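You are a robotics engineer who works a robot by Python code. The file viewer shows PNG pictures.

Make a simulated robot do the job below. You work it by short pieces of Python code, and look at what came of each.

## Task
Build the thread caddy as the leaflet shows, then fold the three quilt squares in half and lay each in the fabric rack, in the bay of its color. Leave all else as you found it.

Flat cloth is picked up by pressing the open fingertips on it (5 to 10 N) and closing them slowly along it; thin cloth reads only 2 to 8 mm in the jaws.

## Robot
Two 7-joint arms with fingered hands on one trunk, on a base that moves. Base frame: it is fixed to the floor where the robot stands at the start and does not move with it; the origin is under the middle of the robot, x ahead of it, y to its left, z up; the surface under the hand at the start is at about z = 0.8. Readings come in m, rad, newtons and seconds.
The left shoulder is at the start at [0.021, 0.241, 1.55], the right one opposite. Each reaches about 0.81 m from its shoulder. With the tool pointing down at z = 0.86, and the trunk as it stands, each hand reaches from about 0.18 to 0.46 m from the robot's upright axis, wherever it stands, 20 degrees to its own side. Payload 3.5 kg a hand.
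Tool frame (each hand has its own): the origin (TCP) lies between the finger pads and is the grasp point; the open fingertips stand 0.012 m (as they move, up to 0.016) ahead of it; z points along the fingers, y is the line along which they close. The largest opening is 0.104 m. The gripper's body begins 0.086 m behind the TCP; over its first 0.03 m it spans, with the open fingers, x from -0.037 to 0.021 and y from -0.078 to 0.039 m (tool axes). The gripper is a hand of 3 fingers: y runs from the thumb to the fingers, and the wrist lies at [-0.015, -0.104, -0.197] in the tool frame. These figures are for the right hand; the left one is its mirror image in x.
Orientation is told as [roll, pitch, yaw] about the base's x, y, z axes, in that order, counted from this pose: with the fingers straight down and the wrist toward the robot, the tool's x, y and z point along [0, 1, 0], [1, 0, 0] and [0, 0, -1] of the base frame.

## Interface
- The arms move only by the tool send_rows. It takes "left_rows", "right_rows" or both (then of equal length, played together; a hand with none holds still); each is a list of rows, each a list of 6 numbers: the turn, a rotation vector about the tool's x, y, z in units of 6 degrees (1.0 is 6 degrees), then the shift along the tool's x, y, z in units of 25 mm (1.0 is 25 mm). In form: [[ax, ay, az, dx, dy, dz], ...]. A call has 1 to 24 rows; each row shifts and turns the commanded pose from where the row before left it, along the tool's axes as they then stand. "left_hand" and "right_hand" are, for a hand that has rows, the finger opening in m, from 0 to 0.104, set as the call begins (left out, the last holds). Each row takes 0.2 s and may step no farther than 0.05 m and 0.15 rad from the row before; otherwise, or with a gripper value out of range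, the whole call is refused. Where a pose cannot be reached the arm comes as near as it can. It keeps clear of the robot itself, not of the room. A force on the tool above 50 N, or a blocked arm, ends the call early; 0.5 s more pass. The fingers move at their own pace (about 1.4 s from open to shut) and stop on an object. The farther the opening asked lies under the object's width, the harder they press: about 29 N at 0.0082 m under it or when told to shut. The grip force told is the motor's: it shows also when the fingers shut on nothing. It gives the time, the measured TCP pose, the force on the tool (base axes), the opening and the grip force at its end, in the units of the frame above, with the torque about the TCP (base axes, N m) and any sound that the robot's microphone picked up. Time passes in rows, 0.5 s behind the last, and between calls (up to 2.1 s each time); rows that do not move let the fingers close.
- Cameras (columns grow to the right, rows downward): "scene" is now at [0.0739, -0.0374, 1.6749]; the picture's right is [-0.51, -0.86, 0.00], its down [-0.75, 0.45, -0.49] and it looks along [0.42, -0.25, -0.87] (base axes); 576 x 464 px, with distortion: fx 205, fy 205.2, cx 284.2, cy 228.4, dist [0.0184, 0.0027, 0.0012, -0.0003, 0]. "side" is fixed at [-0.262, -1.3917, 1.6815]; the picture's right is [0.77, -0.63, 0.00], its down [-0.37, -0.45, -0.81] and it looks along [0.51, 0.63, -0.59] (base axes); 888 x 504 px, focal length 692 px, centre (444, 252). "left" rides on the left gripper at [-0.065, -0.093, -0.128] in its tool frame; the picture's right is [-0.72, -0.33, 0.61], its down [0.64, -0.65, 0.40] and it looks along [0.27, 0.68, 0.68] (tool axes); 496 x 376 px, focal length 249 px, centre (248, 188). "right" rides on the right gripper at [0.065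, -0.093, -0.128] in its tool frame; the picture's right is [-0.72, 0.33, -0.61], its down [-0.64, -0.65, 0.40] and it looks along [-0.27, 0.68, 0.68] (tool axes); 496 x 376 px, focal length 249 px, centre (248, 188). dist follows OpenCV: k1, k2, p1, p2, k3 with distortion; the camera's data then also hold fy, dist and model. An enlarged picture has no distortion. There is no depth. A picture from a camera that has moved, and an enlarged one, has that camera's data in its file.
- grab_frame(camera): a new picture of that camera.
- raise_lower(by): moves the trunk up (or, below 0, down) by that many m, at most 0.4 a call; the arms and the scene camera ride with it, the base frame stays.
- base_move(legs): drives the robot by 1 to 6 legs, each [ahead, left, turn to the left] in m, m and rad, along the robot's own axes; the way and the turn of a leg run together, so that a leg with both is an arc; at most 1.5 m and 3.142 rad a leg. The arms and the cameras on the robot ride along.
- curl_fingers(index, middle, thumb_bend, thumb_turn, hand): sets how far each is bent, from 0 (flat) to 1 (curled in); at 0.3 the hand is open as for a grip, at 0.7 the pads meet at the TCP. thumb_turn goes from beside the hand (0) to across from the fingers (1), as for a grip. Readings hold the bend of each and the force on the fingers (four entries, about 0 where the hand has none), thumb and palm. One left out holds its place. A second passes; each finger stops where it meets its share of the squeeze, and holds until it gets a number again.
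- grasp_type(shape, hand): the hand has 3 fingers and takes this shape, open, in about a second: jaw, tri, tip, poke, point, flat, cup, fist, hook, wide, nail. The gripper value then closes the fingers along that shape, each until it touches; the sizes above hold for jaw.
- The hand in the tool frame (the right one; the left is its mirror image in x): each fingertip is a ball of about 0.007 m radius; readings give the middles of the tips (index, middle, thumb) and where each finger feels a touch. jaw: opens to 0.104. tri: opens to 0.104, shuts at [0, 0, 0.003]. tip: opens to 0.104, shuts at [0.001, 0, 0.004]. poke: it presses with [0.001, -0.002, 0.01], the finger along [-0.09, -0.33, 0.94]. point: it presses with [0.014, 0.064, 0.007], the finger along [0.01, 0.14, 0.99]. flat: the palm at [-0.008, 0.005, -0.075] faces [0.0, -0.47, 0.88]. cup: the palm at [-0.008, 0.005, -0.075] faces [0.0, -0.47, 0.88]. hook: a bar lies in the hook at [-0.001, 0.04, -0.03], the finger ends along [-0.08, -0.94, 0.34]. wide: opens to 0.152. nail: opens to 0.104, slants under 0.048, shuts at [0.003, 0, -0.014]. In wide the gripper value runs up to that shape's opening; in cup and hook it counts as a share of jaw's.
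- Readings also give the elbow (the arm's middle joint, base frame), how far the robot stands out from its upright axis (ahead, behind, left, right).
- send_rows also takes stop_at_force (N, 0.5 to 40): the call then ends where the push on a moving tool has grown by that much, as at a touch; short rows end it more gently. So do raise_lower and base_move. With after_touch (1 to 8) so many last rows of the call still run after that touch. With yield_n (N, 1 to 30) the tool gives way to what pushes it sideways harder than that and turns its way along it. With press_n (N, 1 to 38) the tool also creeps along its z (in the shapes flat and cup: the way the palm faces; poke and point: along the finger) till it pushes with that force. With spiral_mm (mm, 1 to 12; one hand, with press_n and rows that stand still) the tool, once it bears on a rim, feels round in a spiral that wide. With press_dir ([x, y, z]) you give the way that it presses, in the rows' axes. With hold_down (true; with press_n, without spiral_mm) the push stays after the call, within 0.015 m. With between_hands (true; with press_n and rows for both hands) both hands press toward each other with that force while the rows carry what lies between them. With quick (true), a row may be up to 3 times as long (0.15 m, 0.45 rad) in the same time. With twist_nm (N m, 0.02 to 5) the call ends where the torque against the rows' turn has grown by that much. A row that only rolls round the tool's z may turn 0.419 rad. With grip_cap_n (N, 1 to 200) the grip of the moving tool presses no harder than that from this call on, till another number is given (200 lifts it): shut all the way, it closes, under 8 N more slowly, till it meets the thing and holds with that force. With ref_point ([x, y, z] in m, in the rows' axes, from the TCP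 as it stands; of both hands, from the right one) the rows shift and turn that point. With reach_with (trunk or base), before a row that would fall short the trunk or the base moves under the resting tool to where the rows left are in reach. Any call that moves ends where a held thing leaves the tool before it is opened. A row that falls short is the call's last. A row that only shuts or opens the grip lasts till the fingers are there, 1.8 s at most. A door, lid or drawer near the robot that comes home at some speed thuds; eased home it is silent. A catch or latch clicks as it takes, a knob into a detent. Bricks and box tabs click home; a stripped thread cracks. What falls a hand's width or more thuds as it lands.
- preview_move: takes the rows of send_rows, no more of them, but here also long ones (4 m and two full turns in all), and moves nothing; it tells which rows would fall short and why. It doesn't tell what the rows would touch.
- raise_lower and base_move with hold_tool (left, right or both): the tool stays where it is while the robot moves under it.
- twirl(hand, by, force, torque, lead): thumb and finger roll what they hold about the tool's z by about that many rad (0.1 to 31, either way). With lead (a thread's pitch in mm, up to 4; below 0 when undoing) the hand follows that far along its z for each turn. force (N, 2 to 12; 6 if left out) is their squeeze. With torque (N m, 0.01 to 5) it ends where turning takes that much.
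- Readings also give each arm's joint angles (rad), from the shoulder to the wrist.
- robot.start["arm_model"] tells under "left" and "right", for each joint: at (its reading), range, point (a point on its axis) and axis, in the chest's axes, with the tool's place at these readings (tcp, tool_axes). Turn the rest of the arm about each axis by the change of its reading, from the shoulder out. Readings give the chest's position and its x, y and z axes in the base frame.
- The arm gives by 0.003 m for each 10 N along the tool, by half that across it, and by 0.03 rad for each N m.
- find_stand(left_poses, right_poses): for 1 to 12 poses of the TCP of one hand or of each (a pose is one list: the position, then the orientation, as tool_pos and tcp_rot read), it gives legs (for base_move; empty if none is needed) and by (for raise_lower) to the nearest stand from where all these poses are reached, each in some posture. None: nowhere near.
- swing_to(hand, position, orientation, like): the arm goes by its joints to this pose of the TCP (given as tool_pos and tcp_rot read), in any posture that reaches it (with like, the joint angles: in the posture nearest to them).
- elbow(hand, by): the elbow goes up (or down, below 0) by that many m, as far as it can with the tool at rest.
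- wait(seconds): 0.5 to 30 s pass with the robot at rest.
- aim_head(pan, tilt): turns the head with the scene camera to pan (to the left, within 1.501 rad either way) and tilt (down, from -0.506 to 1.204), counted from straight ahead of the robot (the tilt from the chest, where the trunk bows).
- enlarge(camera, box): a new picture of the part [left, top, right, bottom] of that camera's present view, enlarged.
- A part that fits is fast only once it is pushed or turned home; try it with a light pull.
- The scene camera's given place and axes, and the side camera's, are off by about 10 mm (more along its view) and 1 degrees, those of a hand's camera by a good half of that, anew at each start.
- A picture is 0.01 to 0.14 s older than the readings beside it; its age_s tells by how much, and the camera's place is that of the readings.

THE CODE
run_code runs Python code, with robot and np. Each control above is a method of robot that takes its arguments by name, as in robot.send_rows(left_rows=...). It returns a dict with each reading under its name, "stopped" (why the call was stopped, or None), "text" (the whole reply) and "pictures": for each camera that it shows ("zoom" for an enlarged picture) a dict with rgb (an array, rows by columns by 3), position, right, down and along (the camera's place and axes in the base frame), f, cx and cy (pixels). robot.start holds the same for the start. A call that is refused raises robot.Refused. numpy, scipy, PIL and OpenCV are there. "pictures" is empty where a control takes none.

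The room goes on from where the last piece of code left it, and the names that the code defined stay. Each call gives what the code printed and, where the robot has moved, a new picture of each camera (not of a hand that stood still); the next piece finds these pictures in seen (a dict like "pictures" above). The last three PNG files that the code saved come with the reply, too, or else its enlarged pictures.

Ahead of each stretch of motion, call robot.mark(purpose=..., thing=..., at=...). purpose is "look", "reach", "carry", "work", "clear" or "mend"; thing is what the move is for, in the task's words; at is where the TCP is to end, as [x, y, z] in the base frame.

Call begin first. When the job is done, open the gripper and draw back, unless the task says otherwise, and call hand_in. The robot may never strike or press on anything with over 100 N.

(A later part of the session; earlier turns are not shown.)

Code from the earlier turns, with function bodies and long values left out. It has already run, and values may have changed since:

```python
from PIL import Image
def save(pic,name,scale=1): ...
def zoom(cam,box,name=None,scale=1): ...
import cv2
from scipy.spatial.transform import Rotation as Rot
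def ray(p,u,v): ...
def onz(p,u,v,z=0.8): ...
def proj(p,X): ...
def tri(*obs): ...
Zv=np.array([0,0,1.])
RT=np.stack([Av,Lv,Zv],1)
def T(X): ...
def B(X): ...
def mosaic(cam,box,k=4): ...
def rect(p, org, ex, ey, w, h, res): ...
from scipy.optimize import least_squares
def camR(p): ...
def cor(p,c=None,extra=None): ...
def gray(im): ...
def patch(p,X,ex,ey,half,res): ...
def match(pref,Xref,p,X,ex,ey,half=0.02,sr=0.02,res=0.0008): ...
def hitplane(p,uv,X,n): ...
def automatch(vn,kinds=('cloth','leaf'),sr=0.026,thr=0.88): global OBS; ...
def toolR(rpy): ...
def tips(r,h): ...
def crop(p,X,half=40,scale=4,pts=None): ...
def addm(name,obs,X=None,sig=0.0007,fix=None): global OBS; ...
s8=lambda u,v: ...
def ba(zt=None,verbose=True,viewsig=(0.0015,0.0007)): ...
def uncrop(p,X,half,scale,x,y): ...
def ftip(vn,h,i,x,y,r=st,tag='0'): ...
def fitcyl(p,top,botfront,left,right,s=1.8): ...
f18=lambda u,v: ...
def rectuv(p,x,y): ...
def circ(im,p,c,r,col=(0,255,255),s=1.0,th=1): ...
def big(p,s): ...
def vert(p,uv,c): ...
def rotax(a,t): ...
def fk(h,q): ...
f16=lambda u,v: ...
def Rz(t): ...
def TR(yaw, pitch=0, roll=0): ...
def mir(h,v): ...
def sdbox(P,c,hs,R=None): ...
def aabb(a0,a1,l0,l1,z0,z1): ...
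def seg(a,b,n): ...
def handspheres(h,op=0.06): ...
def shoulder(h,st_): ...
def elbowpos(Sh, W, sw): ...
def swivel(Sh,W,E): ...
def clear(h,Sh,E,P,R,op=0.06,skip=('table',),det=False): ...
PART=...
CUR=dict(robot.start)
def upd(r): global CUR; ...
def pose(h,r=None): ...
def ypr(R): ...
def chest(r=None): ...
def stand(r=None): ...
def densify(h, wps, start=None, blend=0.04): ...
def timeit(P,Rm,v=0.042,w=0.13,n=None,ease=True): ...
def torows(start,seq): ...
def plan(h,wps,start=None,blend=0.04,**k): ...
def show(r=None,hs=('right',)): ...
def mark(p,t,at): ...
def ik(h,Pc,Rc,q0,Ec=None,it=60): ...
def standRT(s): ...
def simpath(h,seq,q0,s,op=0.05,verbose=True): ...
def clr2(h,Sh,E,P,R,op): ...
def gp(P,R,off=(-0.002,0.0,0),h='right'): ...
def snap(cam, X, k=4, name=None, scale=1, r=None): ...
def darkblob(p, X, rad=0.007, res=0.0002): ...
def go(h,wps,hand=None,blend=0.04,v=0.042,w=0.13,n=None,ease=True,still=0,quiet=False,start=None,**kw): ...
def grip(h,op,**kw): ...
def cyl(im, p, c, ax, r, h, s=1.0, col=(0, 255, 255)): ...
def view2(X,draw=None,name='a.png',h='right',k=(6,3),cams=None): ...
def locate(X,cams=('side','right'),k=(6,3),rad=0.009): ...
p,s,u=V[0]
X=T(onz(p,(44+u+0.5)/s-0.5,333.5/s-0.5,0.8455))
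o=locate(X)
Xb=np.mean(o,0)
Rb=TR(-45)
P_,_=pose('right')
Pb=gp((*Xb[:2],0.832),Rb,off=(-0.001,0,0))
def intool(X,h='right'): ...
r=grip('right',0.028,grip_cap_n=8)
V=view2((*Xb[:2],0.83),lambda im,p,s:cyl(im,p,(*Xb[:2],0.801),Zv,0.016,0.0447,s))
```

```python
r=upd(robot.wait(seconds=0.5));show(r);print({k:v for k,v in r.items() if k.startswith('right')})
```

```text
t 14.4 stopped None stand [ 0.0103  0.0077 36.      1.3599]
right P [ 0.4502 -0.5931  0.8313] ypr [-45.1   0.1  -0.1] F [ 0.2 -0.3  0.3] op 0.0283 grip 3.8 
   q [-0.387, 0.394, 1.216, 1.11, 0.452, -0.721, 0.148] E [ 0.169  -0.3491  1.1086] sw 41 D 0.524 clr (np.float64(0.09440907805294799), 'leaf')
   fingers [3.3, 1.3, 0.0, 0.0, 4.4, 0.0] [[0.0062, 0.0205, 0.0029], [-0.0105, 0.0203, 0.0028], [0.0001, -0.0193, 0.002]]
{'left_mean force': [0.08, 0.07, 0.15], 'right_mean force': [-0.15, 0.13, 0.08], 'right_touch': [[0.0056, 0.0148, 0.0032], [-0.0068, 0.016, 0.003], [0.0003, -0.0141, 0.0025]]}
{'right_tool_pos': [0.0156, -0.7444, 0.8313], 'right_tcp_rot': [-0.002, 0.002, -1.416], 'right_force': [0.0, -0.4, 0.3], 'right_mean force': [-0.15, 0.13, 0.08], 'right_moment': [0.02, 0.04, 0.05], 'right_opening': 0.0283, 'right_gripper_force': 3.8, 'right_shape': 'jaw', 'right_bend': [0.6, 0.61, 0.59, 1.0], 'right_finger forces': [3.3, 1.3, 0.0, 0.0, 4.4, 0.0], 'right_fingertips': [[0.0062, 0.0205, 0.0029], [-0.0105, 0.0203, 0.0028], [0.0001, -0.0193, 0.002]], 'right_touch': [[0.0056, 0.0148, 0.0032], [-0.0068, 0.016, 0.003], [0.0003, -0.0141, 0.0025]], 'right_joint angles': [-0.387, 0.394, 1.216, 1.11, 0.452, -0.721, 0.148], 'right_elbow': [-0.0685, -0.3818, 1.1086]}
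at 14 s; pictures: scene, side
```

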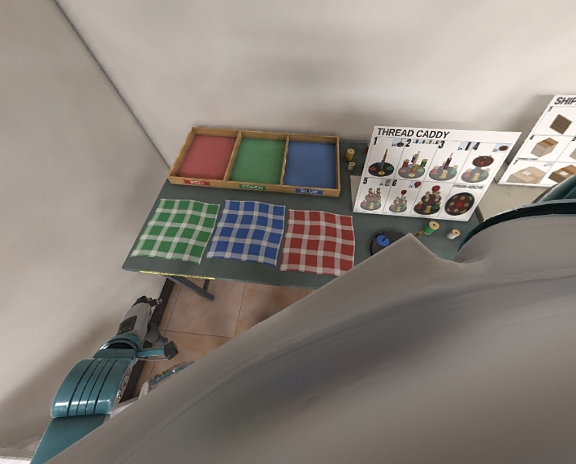

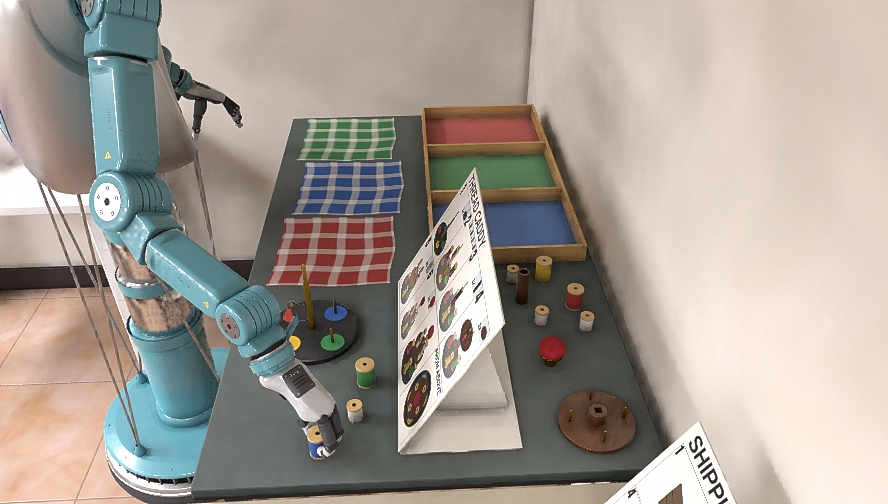

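```python
o=locate((*Xb[:2],0.8457),cams=('right',),k=(4,),rad=0.007)
print('top in tool',intool(o[0]))
PEG=dict(B=np.array([0.4528,-0.284,0.8475]),G=np.array([0.4526,-0.363,0.8475]),R=np.array([0.3736,-0.284,0.8475]),Y=np.array([0.3737,-0.363,0.8475]))
POST=np.array([0.4132,-0.3232,0.9603])
offB=intool((*o[0][:2],0.801))
Rp=TR(-42);Ph=PEG['B']+[0,0,0.007]-Rp@offB
P_,R_=pose('right')
wps=[(P_+[0,0,0.06],R_),((0.47,-0.43,1.0),R_),((Ph[0]+0.02,Ph[1],1.0),Rp),(Ph+[0.004,0.004,0.05],Rp),(Ph,Rp)]
seq,rows=plan('right',wps,blend=0.05);print(len(rows));simpath('right',seq,CUR['right_joint angles'],stand(),0.03);print(robot.preview_move(right_rows=rows)['text'])
```

```text
right [ 0.4499 -0.5938  0.8457] dia 0.0072
top in tool [-0.0007  0.0003 -0.0144]
14
[ 0.45  -0.593  0.852] [-45.   0.  -0.] [-0.44  0.38  1.24  1.2   0.44 -0.79  0.16] err0.0000 sw40 0.101 leaf
[ 0.451 -0.587  0.887] [-45.   0.  -0.] [-0.48  0.36  1.27  1.36  0.43 -0.92  0.21] err0.0000 sw40 0.118 leaf
[ 0.454 -0.558  0.915] [-45.   0.  -0.] [-0.48  0.3   1.26  1.56  0.37 -1.05  0.29] err0.0000 sw38 0.119 post
[ 0.459 -0.524  0.937] [-45.   0.  -0.] [-0.47  0.25  1.24  1.74  0.31 -1.17  0.36] err0.0000 sw36 0.110 post
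[ 0.463 -0.491  0.959] [-45.   0.  -0.] [-0.45  0.22  1.2   1.89  0.26 -1.29  0.42] err0.0000 sw34 0.113 post
[ 0.467 -0.457  0.982] [-45.   0.  -0.] [-0.42  0.21  1.16  2.03  0.21 -1.41  0.48] err0.0000 sw31 0.107 post
[ 0.47  -0.42   0.998] [-45.   0.  -0.] [-0.39  0.19  1.1   2.15  0.14 -1.52  0.53] err0.0000 sw28 0.083 post
[ 0.471 -0.38   1.   ] [-44.   0.  -0.] [-0.36  0.15  1.    2.23  0.06 -1.57  0.57] err0.0000 sw26 0.055 post
[ 0.472 -0.339  1.   ] [-43.   0.  -0.] [-0.33  0.11  0.89  2.3  -0.04 -1.62  0.61] err0.0000 sw22 0.044 post
[ 0.472 -0.299  0.998] [-42.   0.  -0.] [-0.3   0.06  0.76  2.34 -0.15 -1.65  0.65] err0.0000 sw17 0.053 post
[ 0.464 -0.281  0.965] [-42.   0.  -0.] [-0.33 -0.01  0.69  2.3  -0.22 -1.53  0.7 ] err0.0000 sw15 0.049 post
[ 0.457 -0.281  0.925] [-42.   0.   0.] [-0.37 -0.07  0.67  2.2  -0.25 -1.38  0.74] err0.0000 sw15 0.042 post
[ 0.454 -0.282  0.897] [-42.   0.   0.] [-0.39 -0.09  0.66  2.12 -0.27 -1.28  0.78] err0.0000 sw16 0.025 post
[ 0.453 -0.283  0.885] [-42.   0.   0.] [-0.39 -0.09  0.65  2.08 -0.28 -1.23  0.79] err0.0000 sw16 0.018 post
every row is in reach
right fingertips at the last pose, as now bent (base frame): [[0.21, -0.514, 0.881], [0.193, -0.517, 0.882], [0.196, -0.476, 0.883]]
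at 14 s; pictures: scene, side, 174_zoom.png
```

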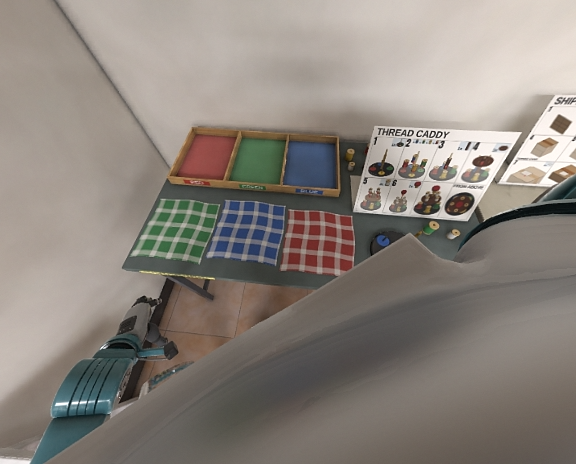

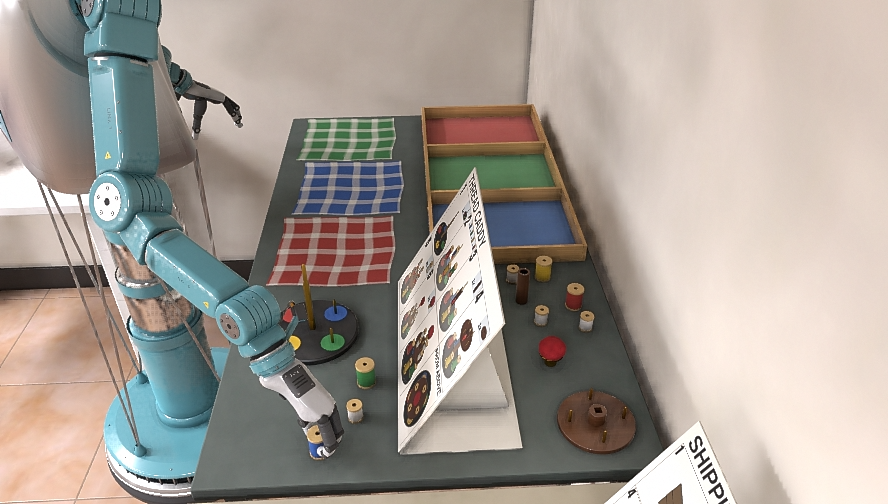

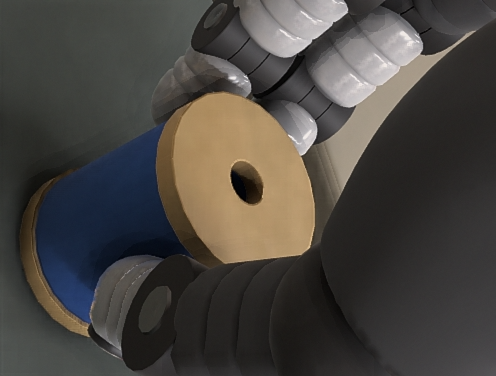

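```python
mark('carry','blue spool',Ph-[0,0,0.04])
wps=[(P_+[0,0,0.06],R_),((0.475,-0.43,1.0),R_),((Ph[0]+0.025,Ph[1],1.0),Rp),(Ph+[0.006,0.006,0.05],Rp),(Ph+[0,0,0.002],Rp)]
go('right',wps,blend=0.05,v=0.036)
def held(off,h='right'): P,R=pose(h);return P+R@off
def mk(im,p,X,s,col=(255,0,255)):
    q=(proj(p,B(X))+0.5)*s-0.5;cv2.drawMarker(im,(int(round(q[0])),int(round(q[1]))),col,cv2.MARKER_CROSS,14,1)
def drawheld(off,r,hh,tip,ax=None,h='right'):
    def d(im,p,s):
        P,R=pose(h);cyl(im,p,P+R@off,R@(np.array([0,0,-1.]) if ax is None else ax),r,hh,s)
        mk(im,p,P+R@off,s,(0,255,255))
        for t in np.atleast_2d(tip): mk(im,p,t,s)
    return d
print('bottom - peg',(held(offB)-PEG['B'])*1e3)
V=view2(PEG['B']+[0,0,0.015],drawheld(offB,0.016,0.0447,[PEG['B'],POST,PEG['G']]))
```

```text
t 18.1 stopped None stand [ 0.0119  0.0095 36.      1.3576]
right P [ 0.4522 -0.284   0.8876] ypr [-42.2  -0.1   0.1] F [ 0.5  0.3 -0.8] op 0.0267 grip 0.6 
   q [-0.546, 0.223, 0.426, 2.093, -0.185, -1.335, 1.183] E [ 0.1027 -0.321   1.1019] sw 43 D 0.339 clr (np.float64(0.018452364479719322), 'post')
   fingers [0.5, 0.3, 0.1, 0.0, 0.7, 0.0] [[0.0062, 0.0205, 0.0029], [-0.0114, 0.0201, 0.0042], [-0.0003, -0.0228, 0.0032]]
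{'right_touch': [[0.0052, 0.0138, 0.0048], None, [-0.0001, -0.0148, 0.0028]], "right joints allow a turn about the tool's z of": [3.84, -1.222]}
   miss mm [-0.7 -0.8  0.8]
bottom - peg [-0.6256 -0.7952  9.7997]
at 18 s; pictures: scene, right, side, a.png
```

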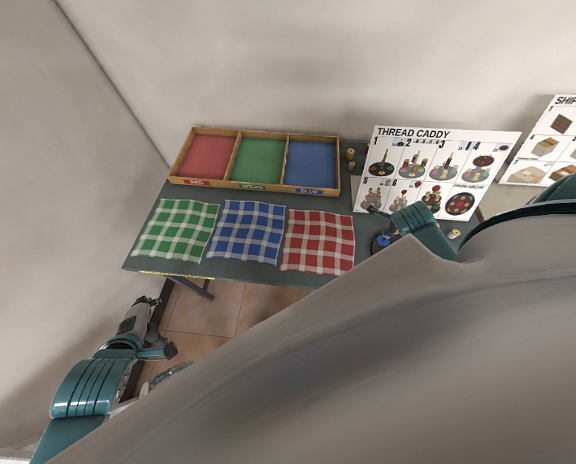

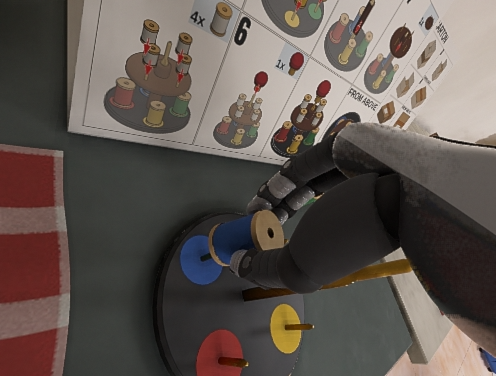

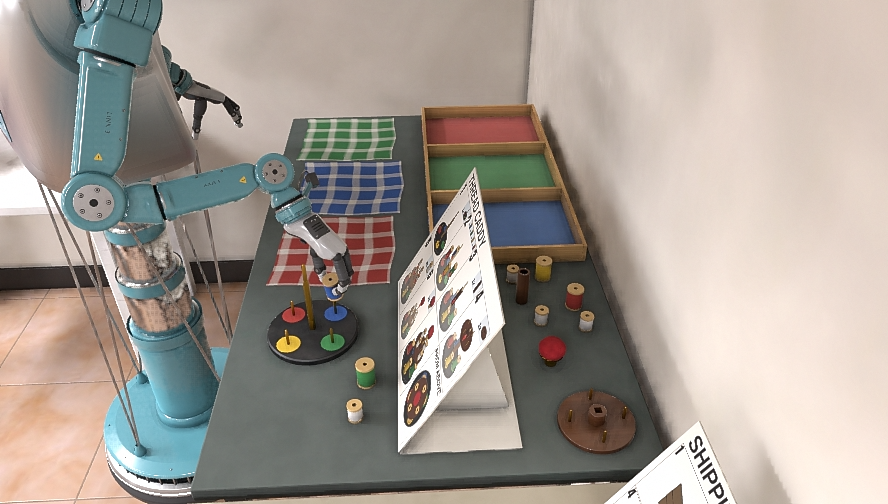

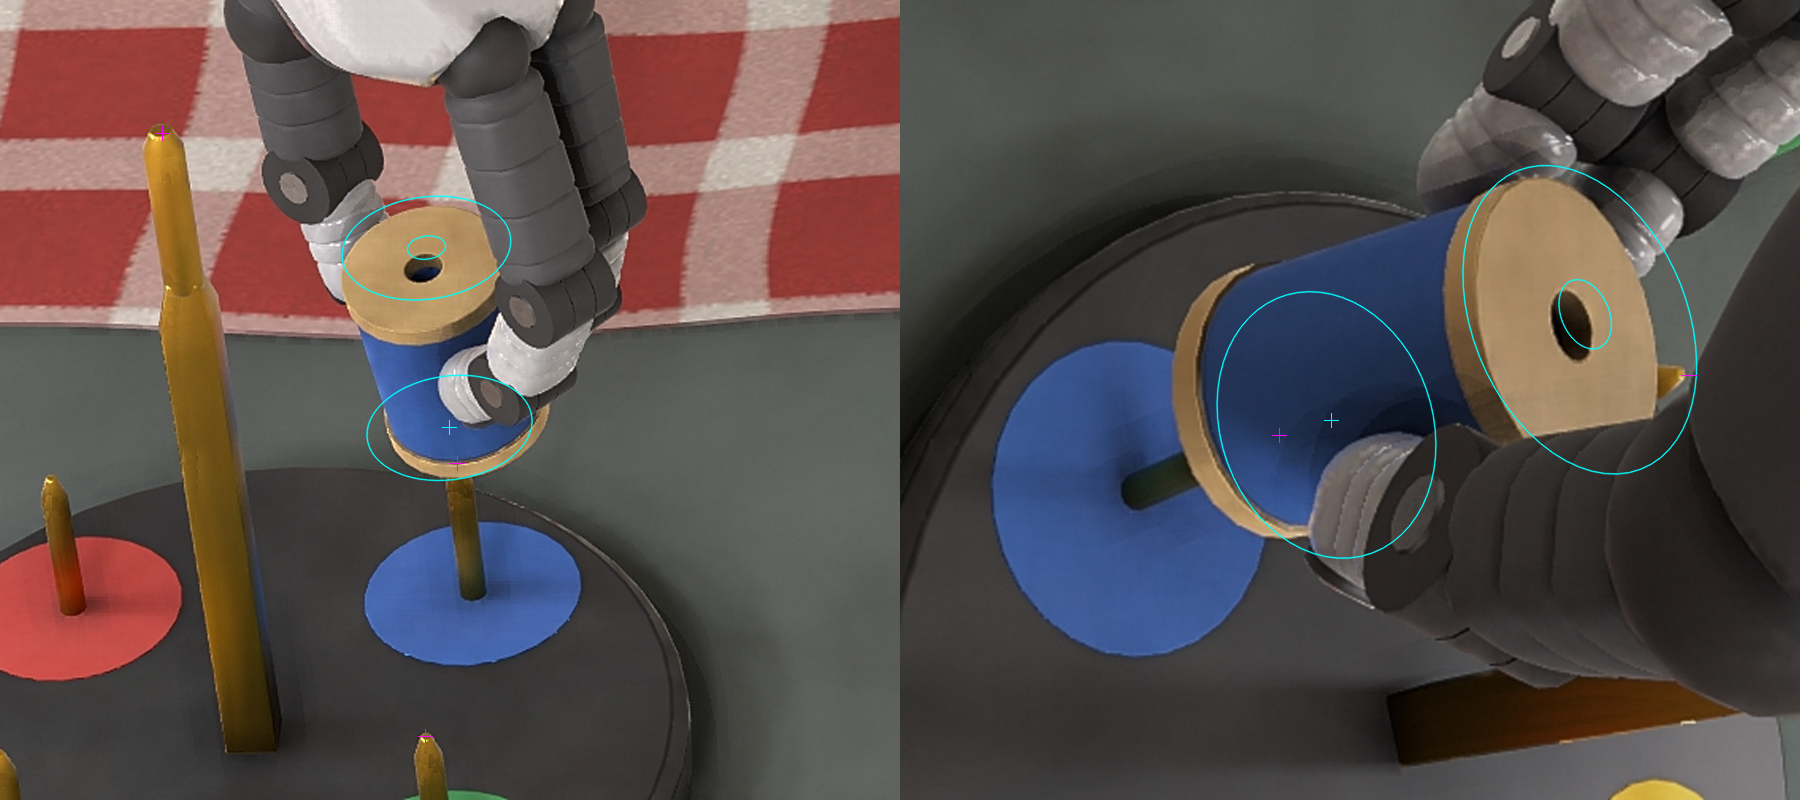

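```python
def unv(V,i,x,y):
    p,s,u=V[i];x=x-(0 if i==0 else min(900,int(round(V[0][0]['rgb'].shape[1]*V[0][1]))));return np.array([(x+u+0.5)/s-0.5,(y+0.5)/s-0.5])
def circpts(c,ax,r,n=240):
    e1=np.cross(ax,[0,1,0]);e1/=np.linalg.norm(e1);e2=np.cross(ax,e1);t=np.linspace(0,2*np.pi,n)
    return c+r*(np.cos(t)[:,None]*e1+np.sin(t)[:,None]*e2)
def projT(p,X):
    d=np.atleast_2d(X)@RT.T-p['position'];z=d@p['along'];return np.stack([p['cx']+p['f']*(d@p['right'])/z,p['cy']+p['f']*(d@p['down'])/z],1),z
def axv(t): v=np.array([t[0],t[1],1.]);return v/np.linalg.norm(v)
def dist2poly(q,U):
    A=U[:-1];D=U[1:]-A;t=np.clip(((q-A)*D).sum(1)/(D*D).sum(1),0,1);e=q-(A+t[:,None]*D);d=np.linalg.norm(e,axis=1);i=d.argmin()
    return d[i]*np.sign(D[i,0]*e[i,1]-D[i,1]*e[i,0])
def fitpicks(V,picks,c0,t0=(0,0)):
    # picks: (view, height, radius, [(x,y)...])
    def f(x):
        c=x[:3];ax=axv(x[3:]);r=[]
        for i,hh,rr,pts in picks:
            p=V[i][0]
            if rr==0:
                U,z=projT(p,c+ax*hh);r+=list((U[0]-unv(V,i,*pts[0]))*z[0]/p['f']*2)
            else:
                U,z=projT(p,circpts(c+ax*hh,ax,rr));r+=[dist2poly(unv(V,i,*q),U)*z.mean()/p['f'] for q in pts]
        return np.array(r+list(x[3:]*0.0005))*1e3
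    s=least_squares(f,np.concatenate([c0,t0]),x_scale=[1e-3]*3+[0.03]*2,loss='soft_l1',f_scale=0.4)
    print('res mm',np.round(s.fun,1));return s.x[:3],axv(s.x[3:])
c,ax=fitpicks(V,[(0,0.0447,0,[(423,268)]),(1,0.0447,0,[(1571,325)]),(0,0,0.016,[(395,458),(420,474),(450,478),(490,472),(520,455),(541,430)]),(1,0,0.016,[(1215,280),(1185,315),(1173,370),(1180,420),(1205,480),(1245,525)])],held(offB))
P_,R_=pose('right');print('bottom-peg',(c-PEG['B'])*1e3,'axis',ax,np.degrees(np.arccos(ax[2])),'tool',intool(c),R_.T@ax)
def redraw(V,draw,X,name='a.png'):
    ims=[]
    for p,s,u in V:
        im=big(p,s);draw(im,p,s);ims.append(im[:800,u:u+900])
    Image.fromarray(np.hstack(ims)).save(name)
redraw(V,drawheld(intool(c),0.016,0.0447,[PEG['B']],R_.T@ax),None)
```

```text
res mm [ 0.3 -0.4  1.8  0.2  0.9  0.3 -0.3 -0.3 -0.5 -0.7  0.4  0.5  0.1 -0.5 -0.8 -0.6 -0.  -0.1]
bottom-peg [2.8014 5.0551 7.5379] axis [-0.0914 -0.1775  0.9799] 11.515890599644703 tool [ 0.006  -0.001   0.0326] [-0.192   0.0533 -0.98  ]
at 18 s; pictures: a.png
```

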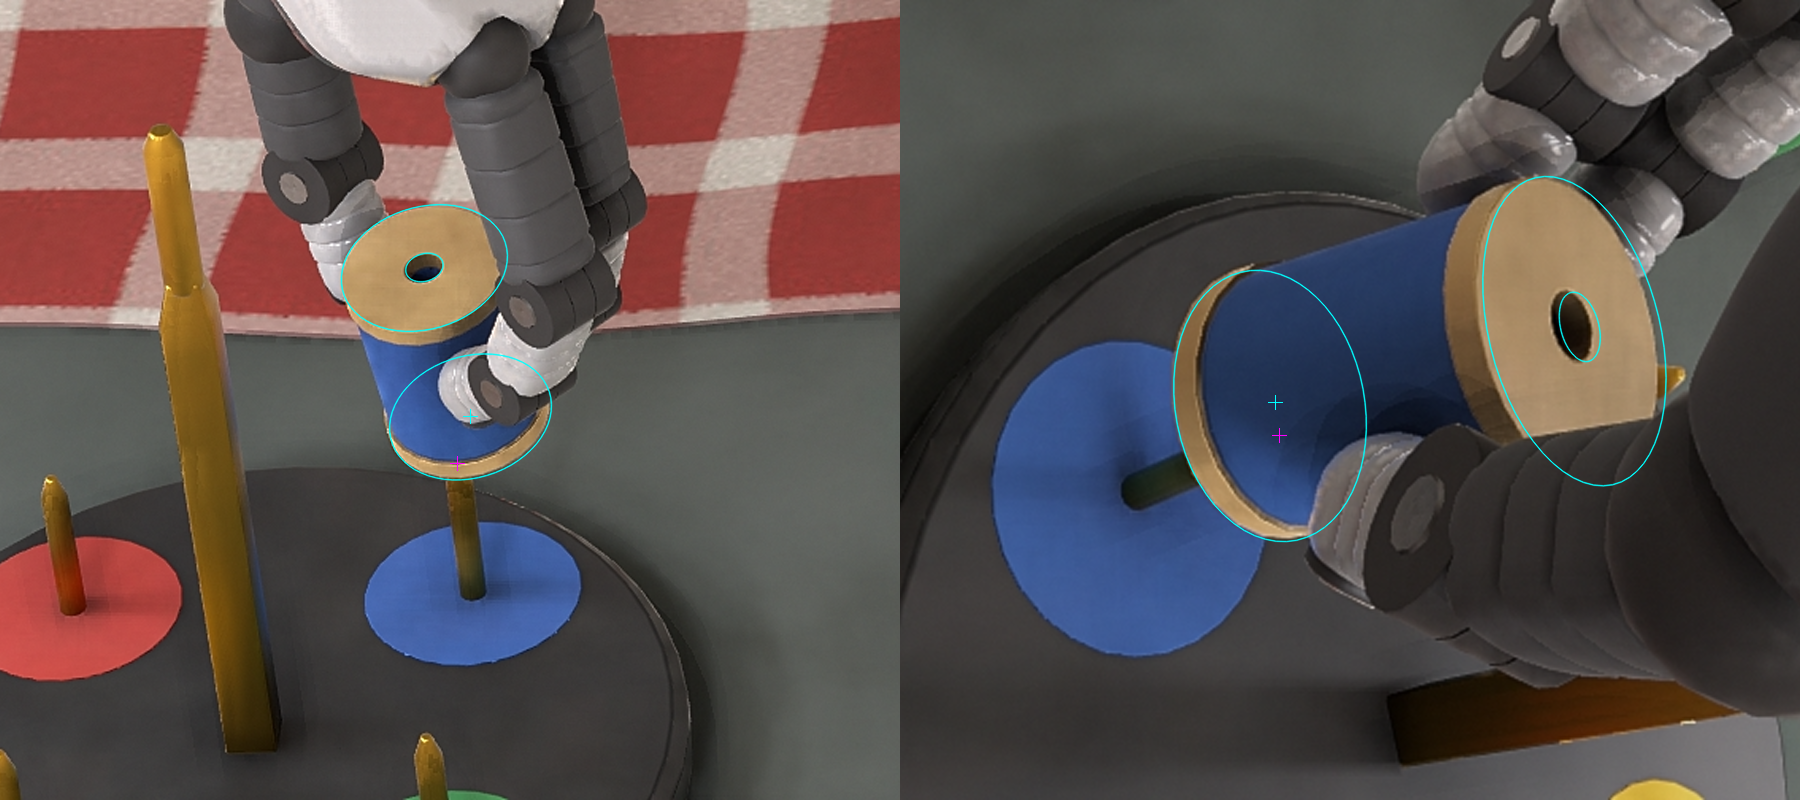

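```python
def upright(c,ax,target,h='right',frac=1.0):
    P,R=pose(h);w=np.cross(ax,Zv);dR=Rot.from_rotvec(w/max(np.linalg.norm(w),1e-9)*np.arccos(np.clip(ax[2],-1,1))*frac).as_matrix()
    return np.array(target)+dR@(P-c),dR@R
offB=intool(c);axB=R_.T@ax
Pt,Rt=upright(c,ax,PEG['B']+[0,0,0.003])
go('right',[(Pt,Rt)],n=4)
print('bottom - peg',(held(offB)-PEG['B'])*1e3)
V=view2(PEG['B']+[0,0,0.015],drawheld(offB,0.0158,0.0442,[PEG['B'],POST,PEG['G']],axB))
```

```text
t 19.2 stopped None stand [ 0.0119  0.0094 36.      1.3576]
right P [ 0.4536 -0.282   0.8841] ypr [-41.9  -3.1 -11. ] F [-0.4 -0.9  0. ] op 0.0267 grip 0.4 
   q [-0.438, 0.25, 0.314, 2.026, -0.356, -1.518, 1.141] E [ 0.129  -0.3054  1.0861] sw 35 D 0.354 clr (np.float64(0.03493199742807526), 'post')
   fingers [0.4, 0.2, 0.1, 0.0, 0.8, 0.0] [[0.0062, 0.0205, 0.0029], [-0.0114, 0.0201, 0.0042], [-0.0003, -0.0228, 0.0032]]
{'right_touch': [[0.0052, 0.0136, 0.004], None, [0.0001, -0.0146, 0.003]], "right joints allow a turn about the tool's z of": [3.316, -1.571]}
   miss mm [1.1 1.2 0.5]
bottom - peg [1.1485 1.2671 3.4803]
at 19 s; pictures: scene, right, side, a.png
```

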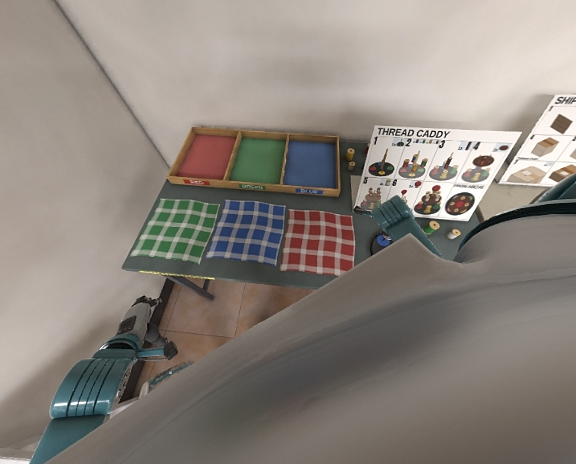

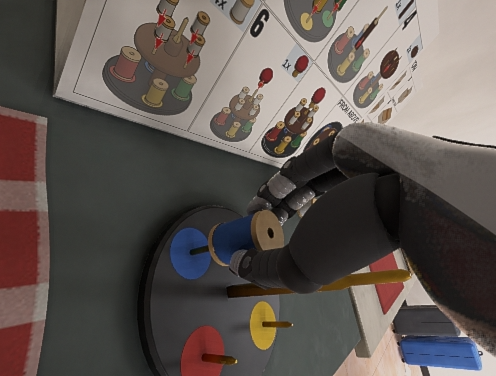

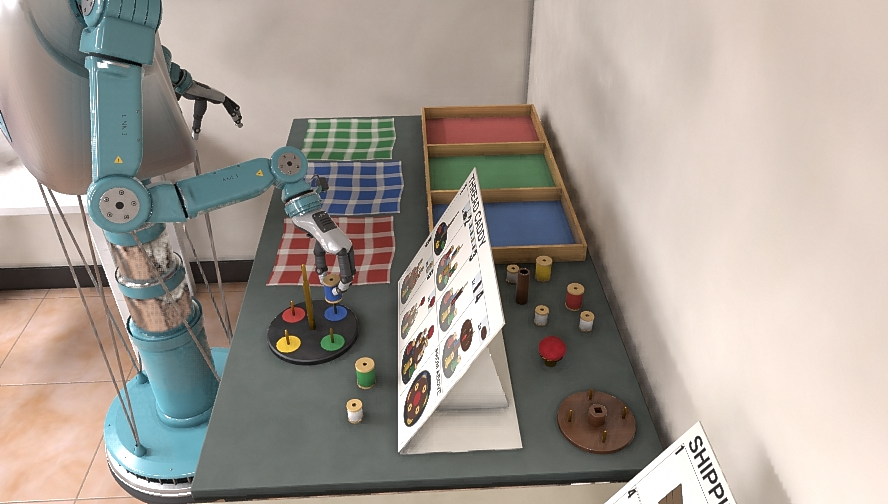

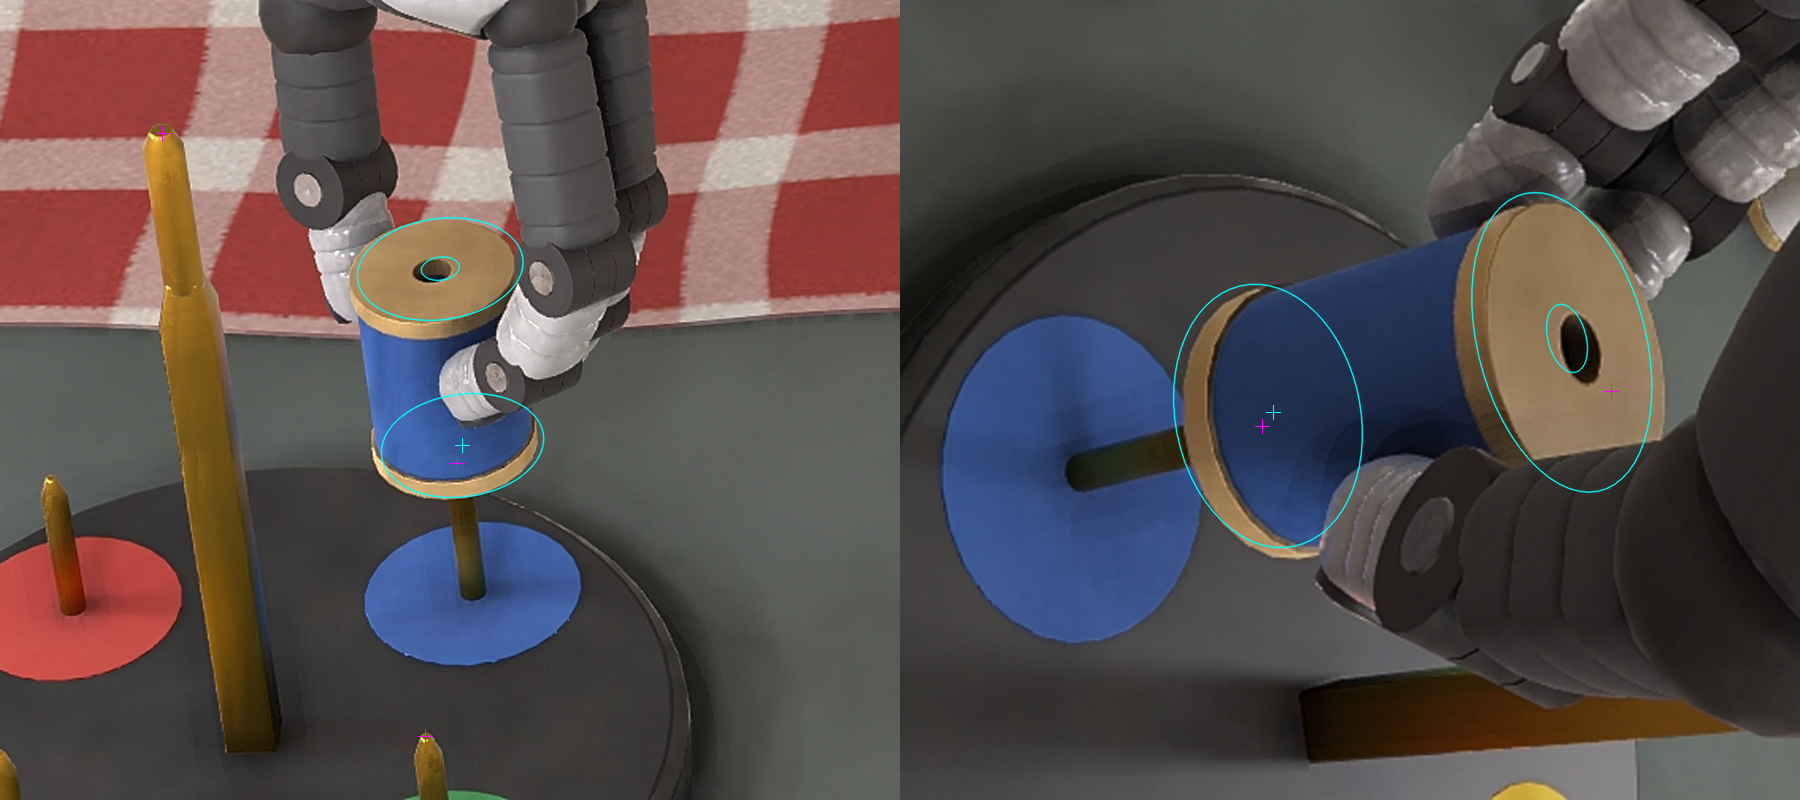

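```python
P_,R_=pose('right')
mark('carry','blue spool',P_-[0,0,0.037])
go('right',[(P_-[0,0,0.037],R_)],n=6,stop_at_force=3)
V=view2(PEG['B'],lambda im,p,s:cyl(im,p,(*PEG['B'][:2],0.814),Zv,0.0158,0.0445,s))
```

```text
t 21.3 stopped None stand [ 0.0119  0.0094 36.      1.3576]
right P [ 0.4528 -0.2824  0.8472] ypr [-41.9  -3.1 -11.1] F [ 0.3  0.3 -0.5] op 0.0267 grip 0.8 
   q [-0.419, 0.227, 0.286, 1.894, -0.396, -1.408, 1.196] E [ 0.125  -0.2958  1.0822] sw 34 D 0.384 clr (np.float64(0.03229496494897452), 'post')
   fingers [0.6, 0.2, 0.0, 0.0, 0.8, 0.0] [[0.0062, 0.0205, 0.0029], [-0.0114, 0.0201, 0.0042], [-0.0003, -0.0228, 0.0032]]
{'right_touch': [[0.0061, 0.0146, 0.0031], None, [0.0003, -0.0152, 0.0038]], "right joints allow a turn about the tool's z of": [3.142, -1.571]}
   miss mm [-0.8 -0.4  0.1]
at 21 s; pictures: scene, right, side, a.png
```

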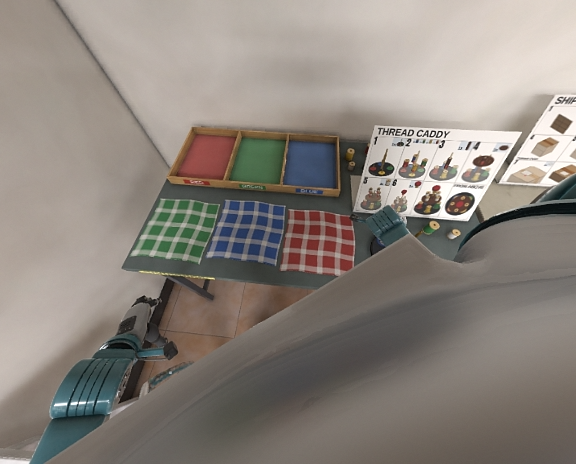

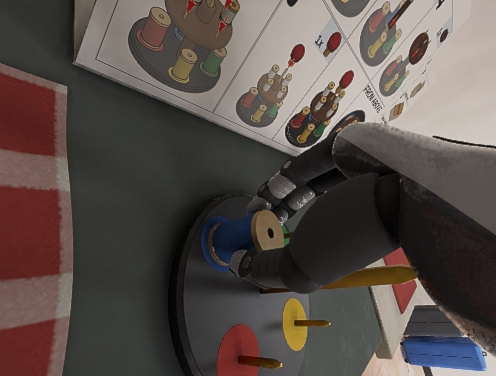

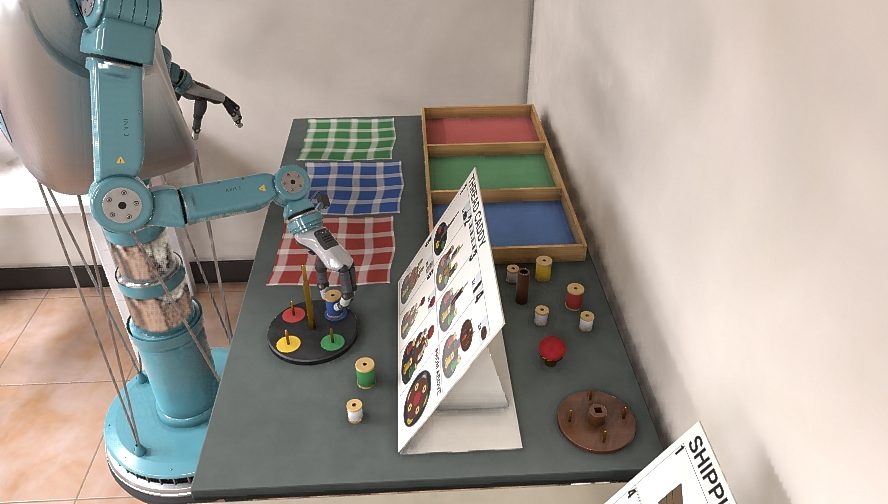

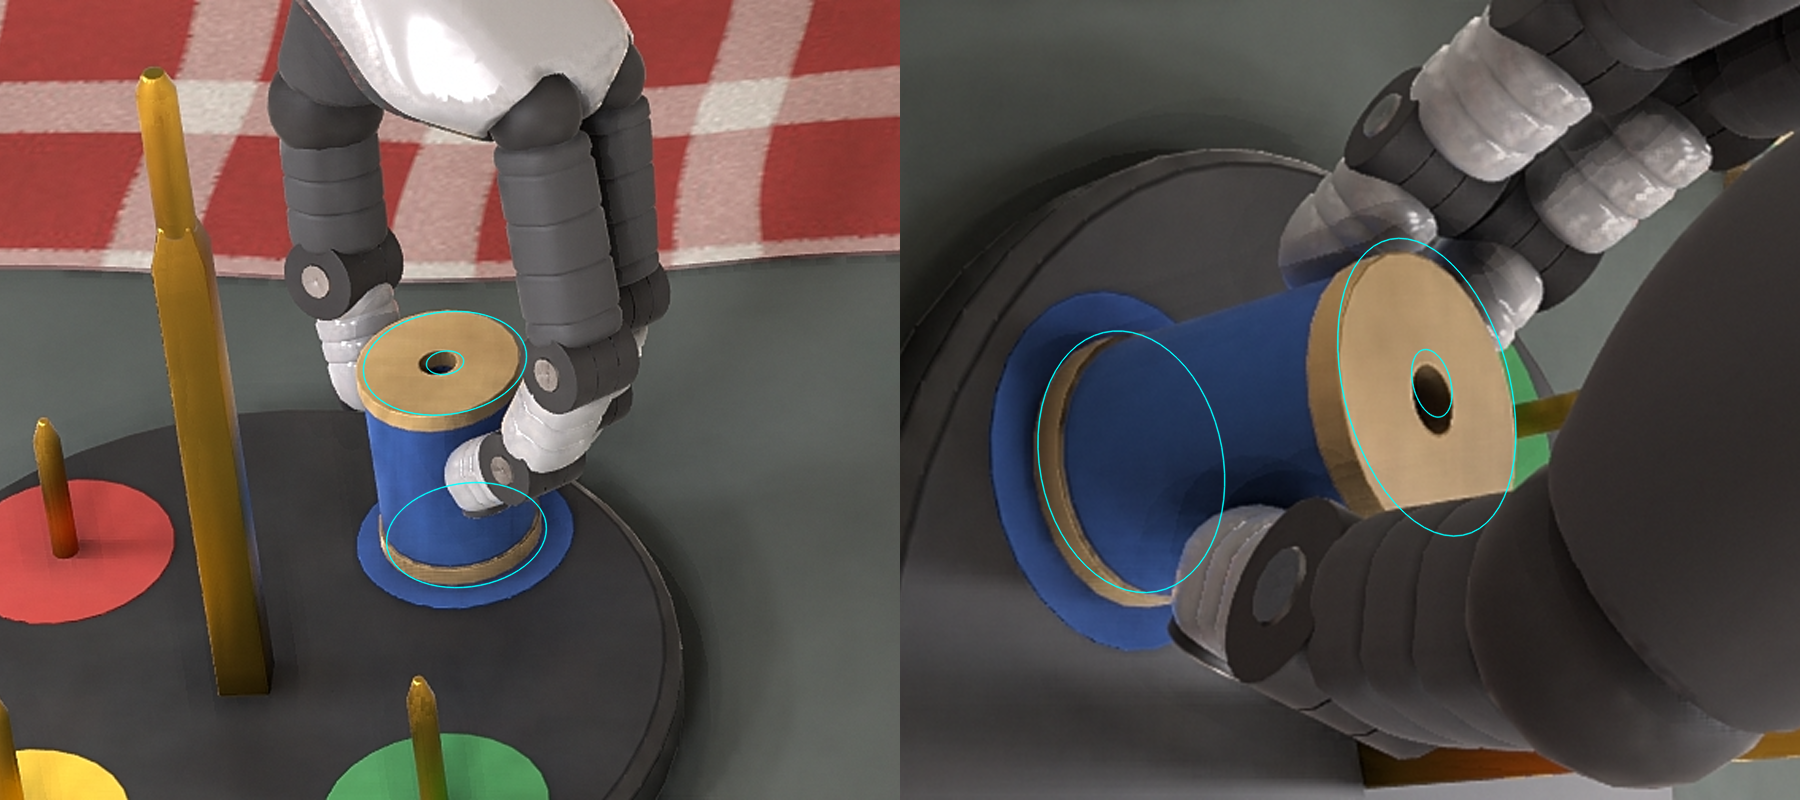

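```python
P_,R_=pose('right')
mark('clear','blue spool',P_+[0.01,0.01,0.06])
Rg=TR(45);Pg=gp((*PART['G'][:2],0.832),Rg,off=(-0.0015,0,0))
wps=[(P_+[0.002,0.002,0.04],R_),((0.485,-0.285,0.95),TR(-35)),((0.51,-0.37,0.985),TR(5)),(Pg+[0,0,0.10],TR(40)),(Pg+[0,0,0.035],Rg)]
seq,rows=plan('right',wps,blend=0.04);print(len(rows));simpath('right',seq,CUR['right_joint angles'],stand(),0.046);print(robot.preview_move(right_rows=rows)['text'])
```

```text
16
[ 0.454 -0.281  0.868] [-42.  -3. -11.] [-0.47  0.23  0.31  1.97 -0.38 -1.47  1.16] err0.0000 sw34 0.034 post
[ 0.463 -0.282  0.903] [-40.  -2.  -8.] [-0.5   0.26  0.37  2.1  -0.27 -1.51  1.09] err0.0000 sw37 0.046 post
[ 0.479 -0.285  0.937] [-36.  -1.  -2.] [-0.54  0.31  0.49  2.19 -0.08 -1.47  1.02] err0.0000 sw41 0.052 post
[ 0.488 -0.296  0.955] [-30.  -0.  -0.] [-0.61  0.37  0.59  2.21  0.1  -1.38  0.93] err0.0000 sw48 0.045 post
[ 0.493 -0.312  0.961] [-22.   0.   0.] [-0.69  0.42  0.67  2.19  0.24 -1.27  0.83] err0.0000 sw55 0.038 post
[ 0.497 -0.327  0.967] [-15.   0.   0.] [-0.78  0.47  0.74  2.15  0.4  -1.15  0.71] err0.0000 sw62 0.040 post
[ 0.502 -0.343  0.974] [-8.  0.  0.] [-0.87  0.53  0.81  2.1   0.56 -1.04  0.57] err0.0000 sw68 0.047 post
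[ 0.506 -0.358  0.98 ] [-1.  0.  0.] [-0.96  0.59  0.86  2.03  0.74 -0.92  0.4 ] err0.0000 sw74 0.059 post
[ 0.51  -0.374  0.981] [7. 0. 0.] [-1.05  0.66  0.9   1.94  0.95 -0.8   0.2 ] err0.0000 sw81 0.073 post
[ 0.511 -0.391  0.972] [14.  0.  0.] [-1.13  0.72  0.9   1.82  1.19 -0.67 -0.08] err0.0000 sw88 0.085 post
[ 0.512 -0.408  0.961] [21.  0.  0.] [-1.15  0.77  0.88  1.68  1.48 -0.63 -0.44] err0.0000 sw92 0.091 leaf
[ 0.513 -0.425  0.95 ] [28.  0.  0.] [-1.09  0.79  0.87  1.53  1.7  -0.7  -0.79] err0.0000 sw91 0.085 leaf
[ 0.514 -0.442  0.938] [36.  0.  0.] [-0.99  0.81  0.85  1.36  1.83 -0.83 -1.09] err0.0000 sw88 0.079 leaf
[ 0.515 -0.452  0.908] [42.  0.  0.] [-0.84  0.84  0.76  1.14  1.9  -0.93 -1.34] err0.0000 sw85 0.064 leaf
[ 0.515 -0.452  0.879] [44.  0.  0.] [-0.71  0.84  0.67  0.99  1.91 -0.96 -1.48] err0.0000 sw84 0.050 leaf
[ 0.515 -0.452  0.867] [45.  0.  0.] [-0.65  0.84  0.63  0.92  1.91 -0.98 -1.54] err0.0000 sw82 0.045 leaf
every row is in reach
right fingertips at the last pose, as now bent (base frame): [[0.17, -0.659, 0.862], [0.173, -0.676, 0.862], [0.13, -0.672, 0.863]]
at 21 s; pictures: scene, side
```

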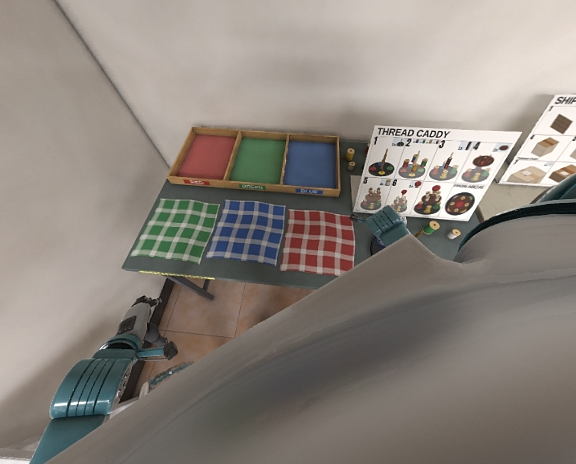

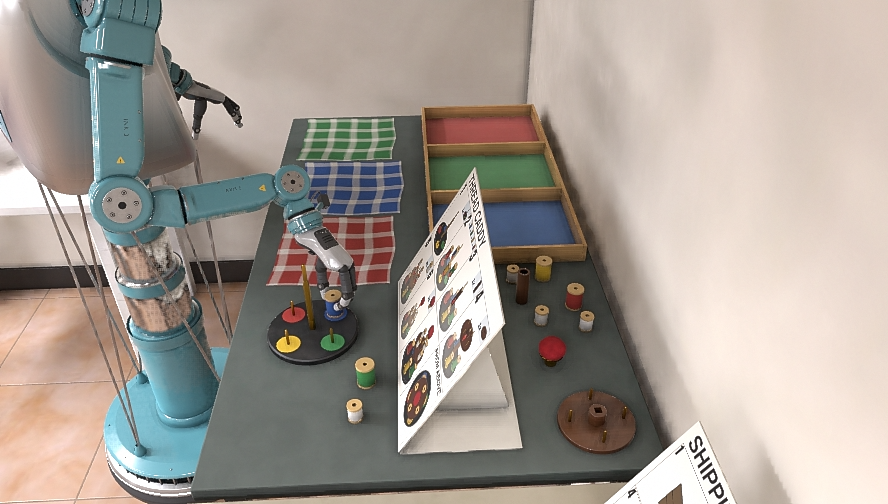

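```python
mark('clear','blue spool',P_)
grip('right',0.046)
mark('reach','green spool',Pg)
go('right',wps,blend=0.04)
go('right',[(Pg,Rg)],v=0.015,hand=0.040)
print('spool in tool',intool((*PART['G'][:2],0.832)))
def close(h,op,cap=6,n=6):
    r=upd(robot.send_rows(**{h+'_rows':[[0.]*6]*n,h+'_hand':op},grip_cap_n=cap));show(r,(h,));return r
if np.abs(intool((*PART['G'][:2],0.832))[:2]-[-0.0015,0]).max()<0.0025: close('right',0.025)
V=view2(PART['G'],lambda im,p,s:cyl(im,p,(*PART['G'][:2],0.801),Zv,0.0158,0.0445,s))
```

```text
t 22.6 stopped None stand [ 0.0119  0.0094 36.      1.3576]
right P [ 0.4527 -0.2823  0.8473] ypr [-41.9  -3.1 -11.1] F [ 0.5 -0.1  0.6] op 0.0431 grip 0.1 
   q [-0.419, 0.227, 0.286, 1.895, -0.396, -1.408, 1.194] E [ 0.125  -0.2958  1.0822] sw 34 D 0.384 clr (np.float64(0.03230096862476835), 'post')
   fingers [0.1, 0.0, 0.0, 0.0, 0.0, 0.0] [[0.0057, 0.0295, 0.0031], [-0.011, 0.0296, 0.0035], [-0.0002, -0.0312, 0.0031]]
{'left_mean force': [0.05, -0.02, -0.01], 'right_mean force': [-0.15, 0.05, -0.12], "right joints allow a turn about the tool's z of": [3.142, -1.571]}
t 26.2 stopped None stand [ 0.0114  0.0081 36.      1.3592]
right P [ 0.516  -0.4519  0.8664] ypr [44.9 -0.1  0. ] F [ 0.1 -0.5  0.4] op 0.0434 grip 0.0 
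   q [-0.494, 0.759, 0.785, 0.916, 1.663, -1.093, -1.508] E [ 0.2294 -0.4051  1.1745] sw 69 D 0.546 clr (np.float64(0.04384380662193634), 'leaf')
   fingers [0.1, 0.0, 0.0, 0.1, 0.1, 0.0] [[0.0057, 0.0295, 0.0031], [-0.011, 0.0296, 0.0035], [-0.0002, -0.0312, 0.0031]]
{"right joints allow a turn about the tool's z of": [3.665, -0.349]}
   miss mm [ 1.3 -0.1 -0.6]
t 27.4 stopped None stand [ 0.0112  0.0081 36.      1.3592]
right P [ 0.514  -0.4508  0.8319] ypr [45.5 -0.1 -0.2] F [-0.5 -0.4  0.1] op 0.0398 grip 0.1 
   q [-0.349, 0.766, 0.724, 0.7, 1.658, -1.093, -1.667] E [ 0.2544 -0.3888  1.1622] sw 65 D 0.564 clr (np.float64(0.02965814515663058), 'leaf')
   fingers [0.0, 0.0, 0.1, 0.0, 0.0, 0.1] [[0.0056, 0.027, 0.0039], [-0.0115, 0.0268, 0.0037], [0.0004, -0.0271, 0.0033]]
{"right joints allow a turn about the tool's z of": [0.698, -0.175]}
   miss mm [-0.6  1.1 -0.1]
spool in tool [-0.0027 -0.0003 -0.0001]
t 29.5 stopped None stand [ 0.0113  0.0081 36.      1.3592]
right P [ 0.5142 -0.4509  0.832 ] ypr [45.5  0.  -0.2] F [-0.3  0.6 -0.3] op 0.0273 grip 5.0 
   q [-0.351, 0.766, 0.724, 0.702, 1.656, -1.093, -1.665] E [ 0.2544 -0.3888  1.1622] sw 65 D 0.564 clr (np.float64(0.03331895209654505), 'leaf')
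   fingers [2.1, 1.4, 0.0, 0.1, 3.6, 0.0] [[0.0058, 0.0208, 0.0044], [-0.0112, 0.0204, 0.0042], [-0.0009, -0.0196, 0.0036]]
{'left_mean force': [-0.33, -0.04, -0.09], 'right_mean force': [0.05, -0.11, 0.04], 'right_touch': [[0.0024, 0.0144, 0.0042], [-0.0093, 0.0147, 0.0043], [-0.0007, -0.0144, 0.0024]], "right joints allow a turn about the tool's z of": [0.698, -0.175]}
at 30 s; pictures: scene, right, side, a.png
```

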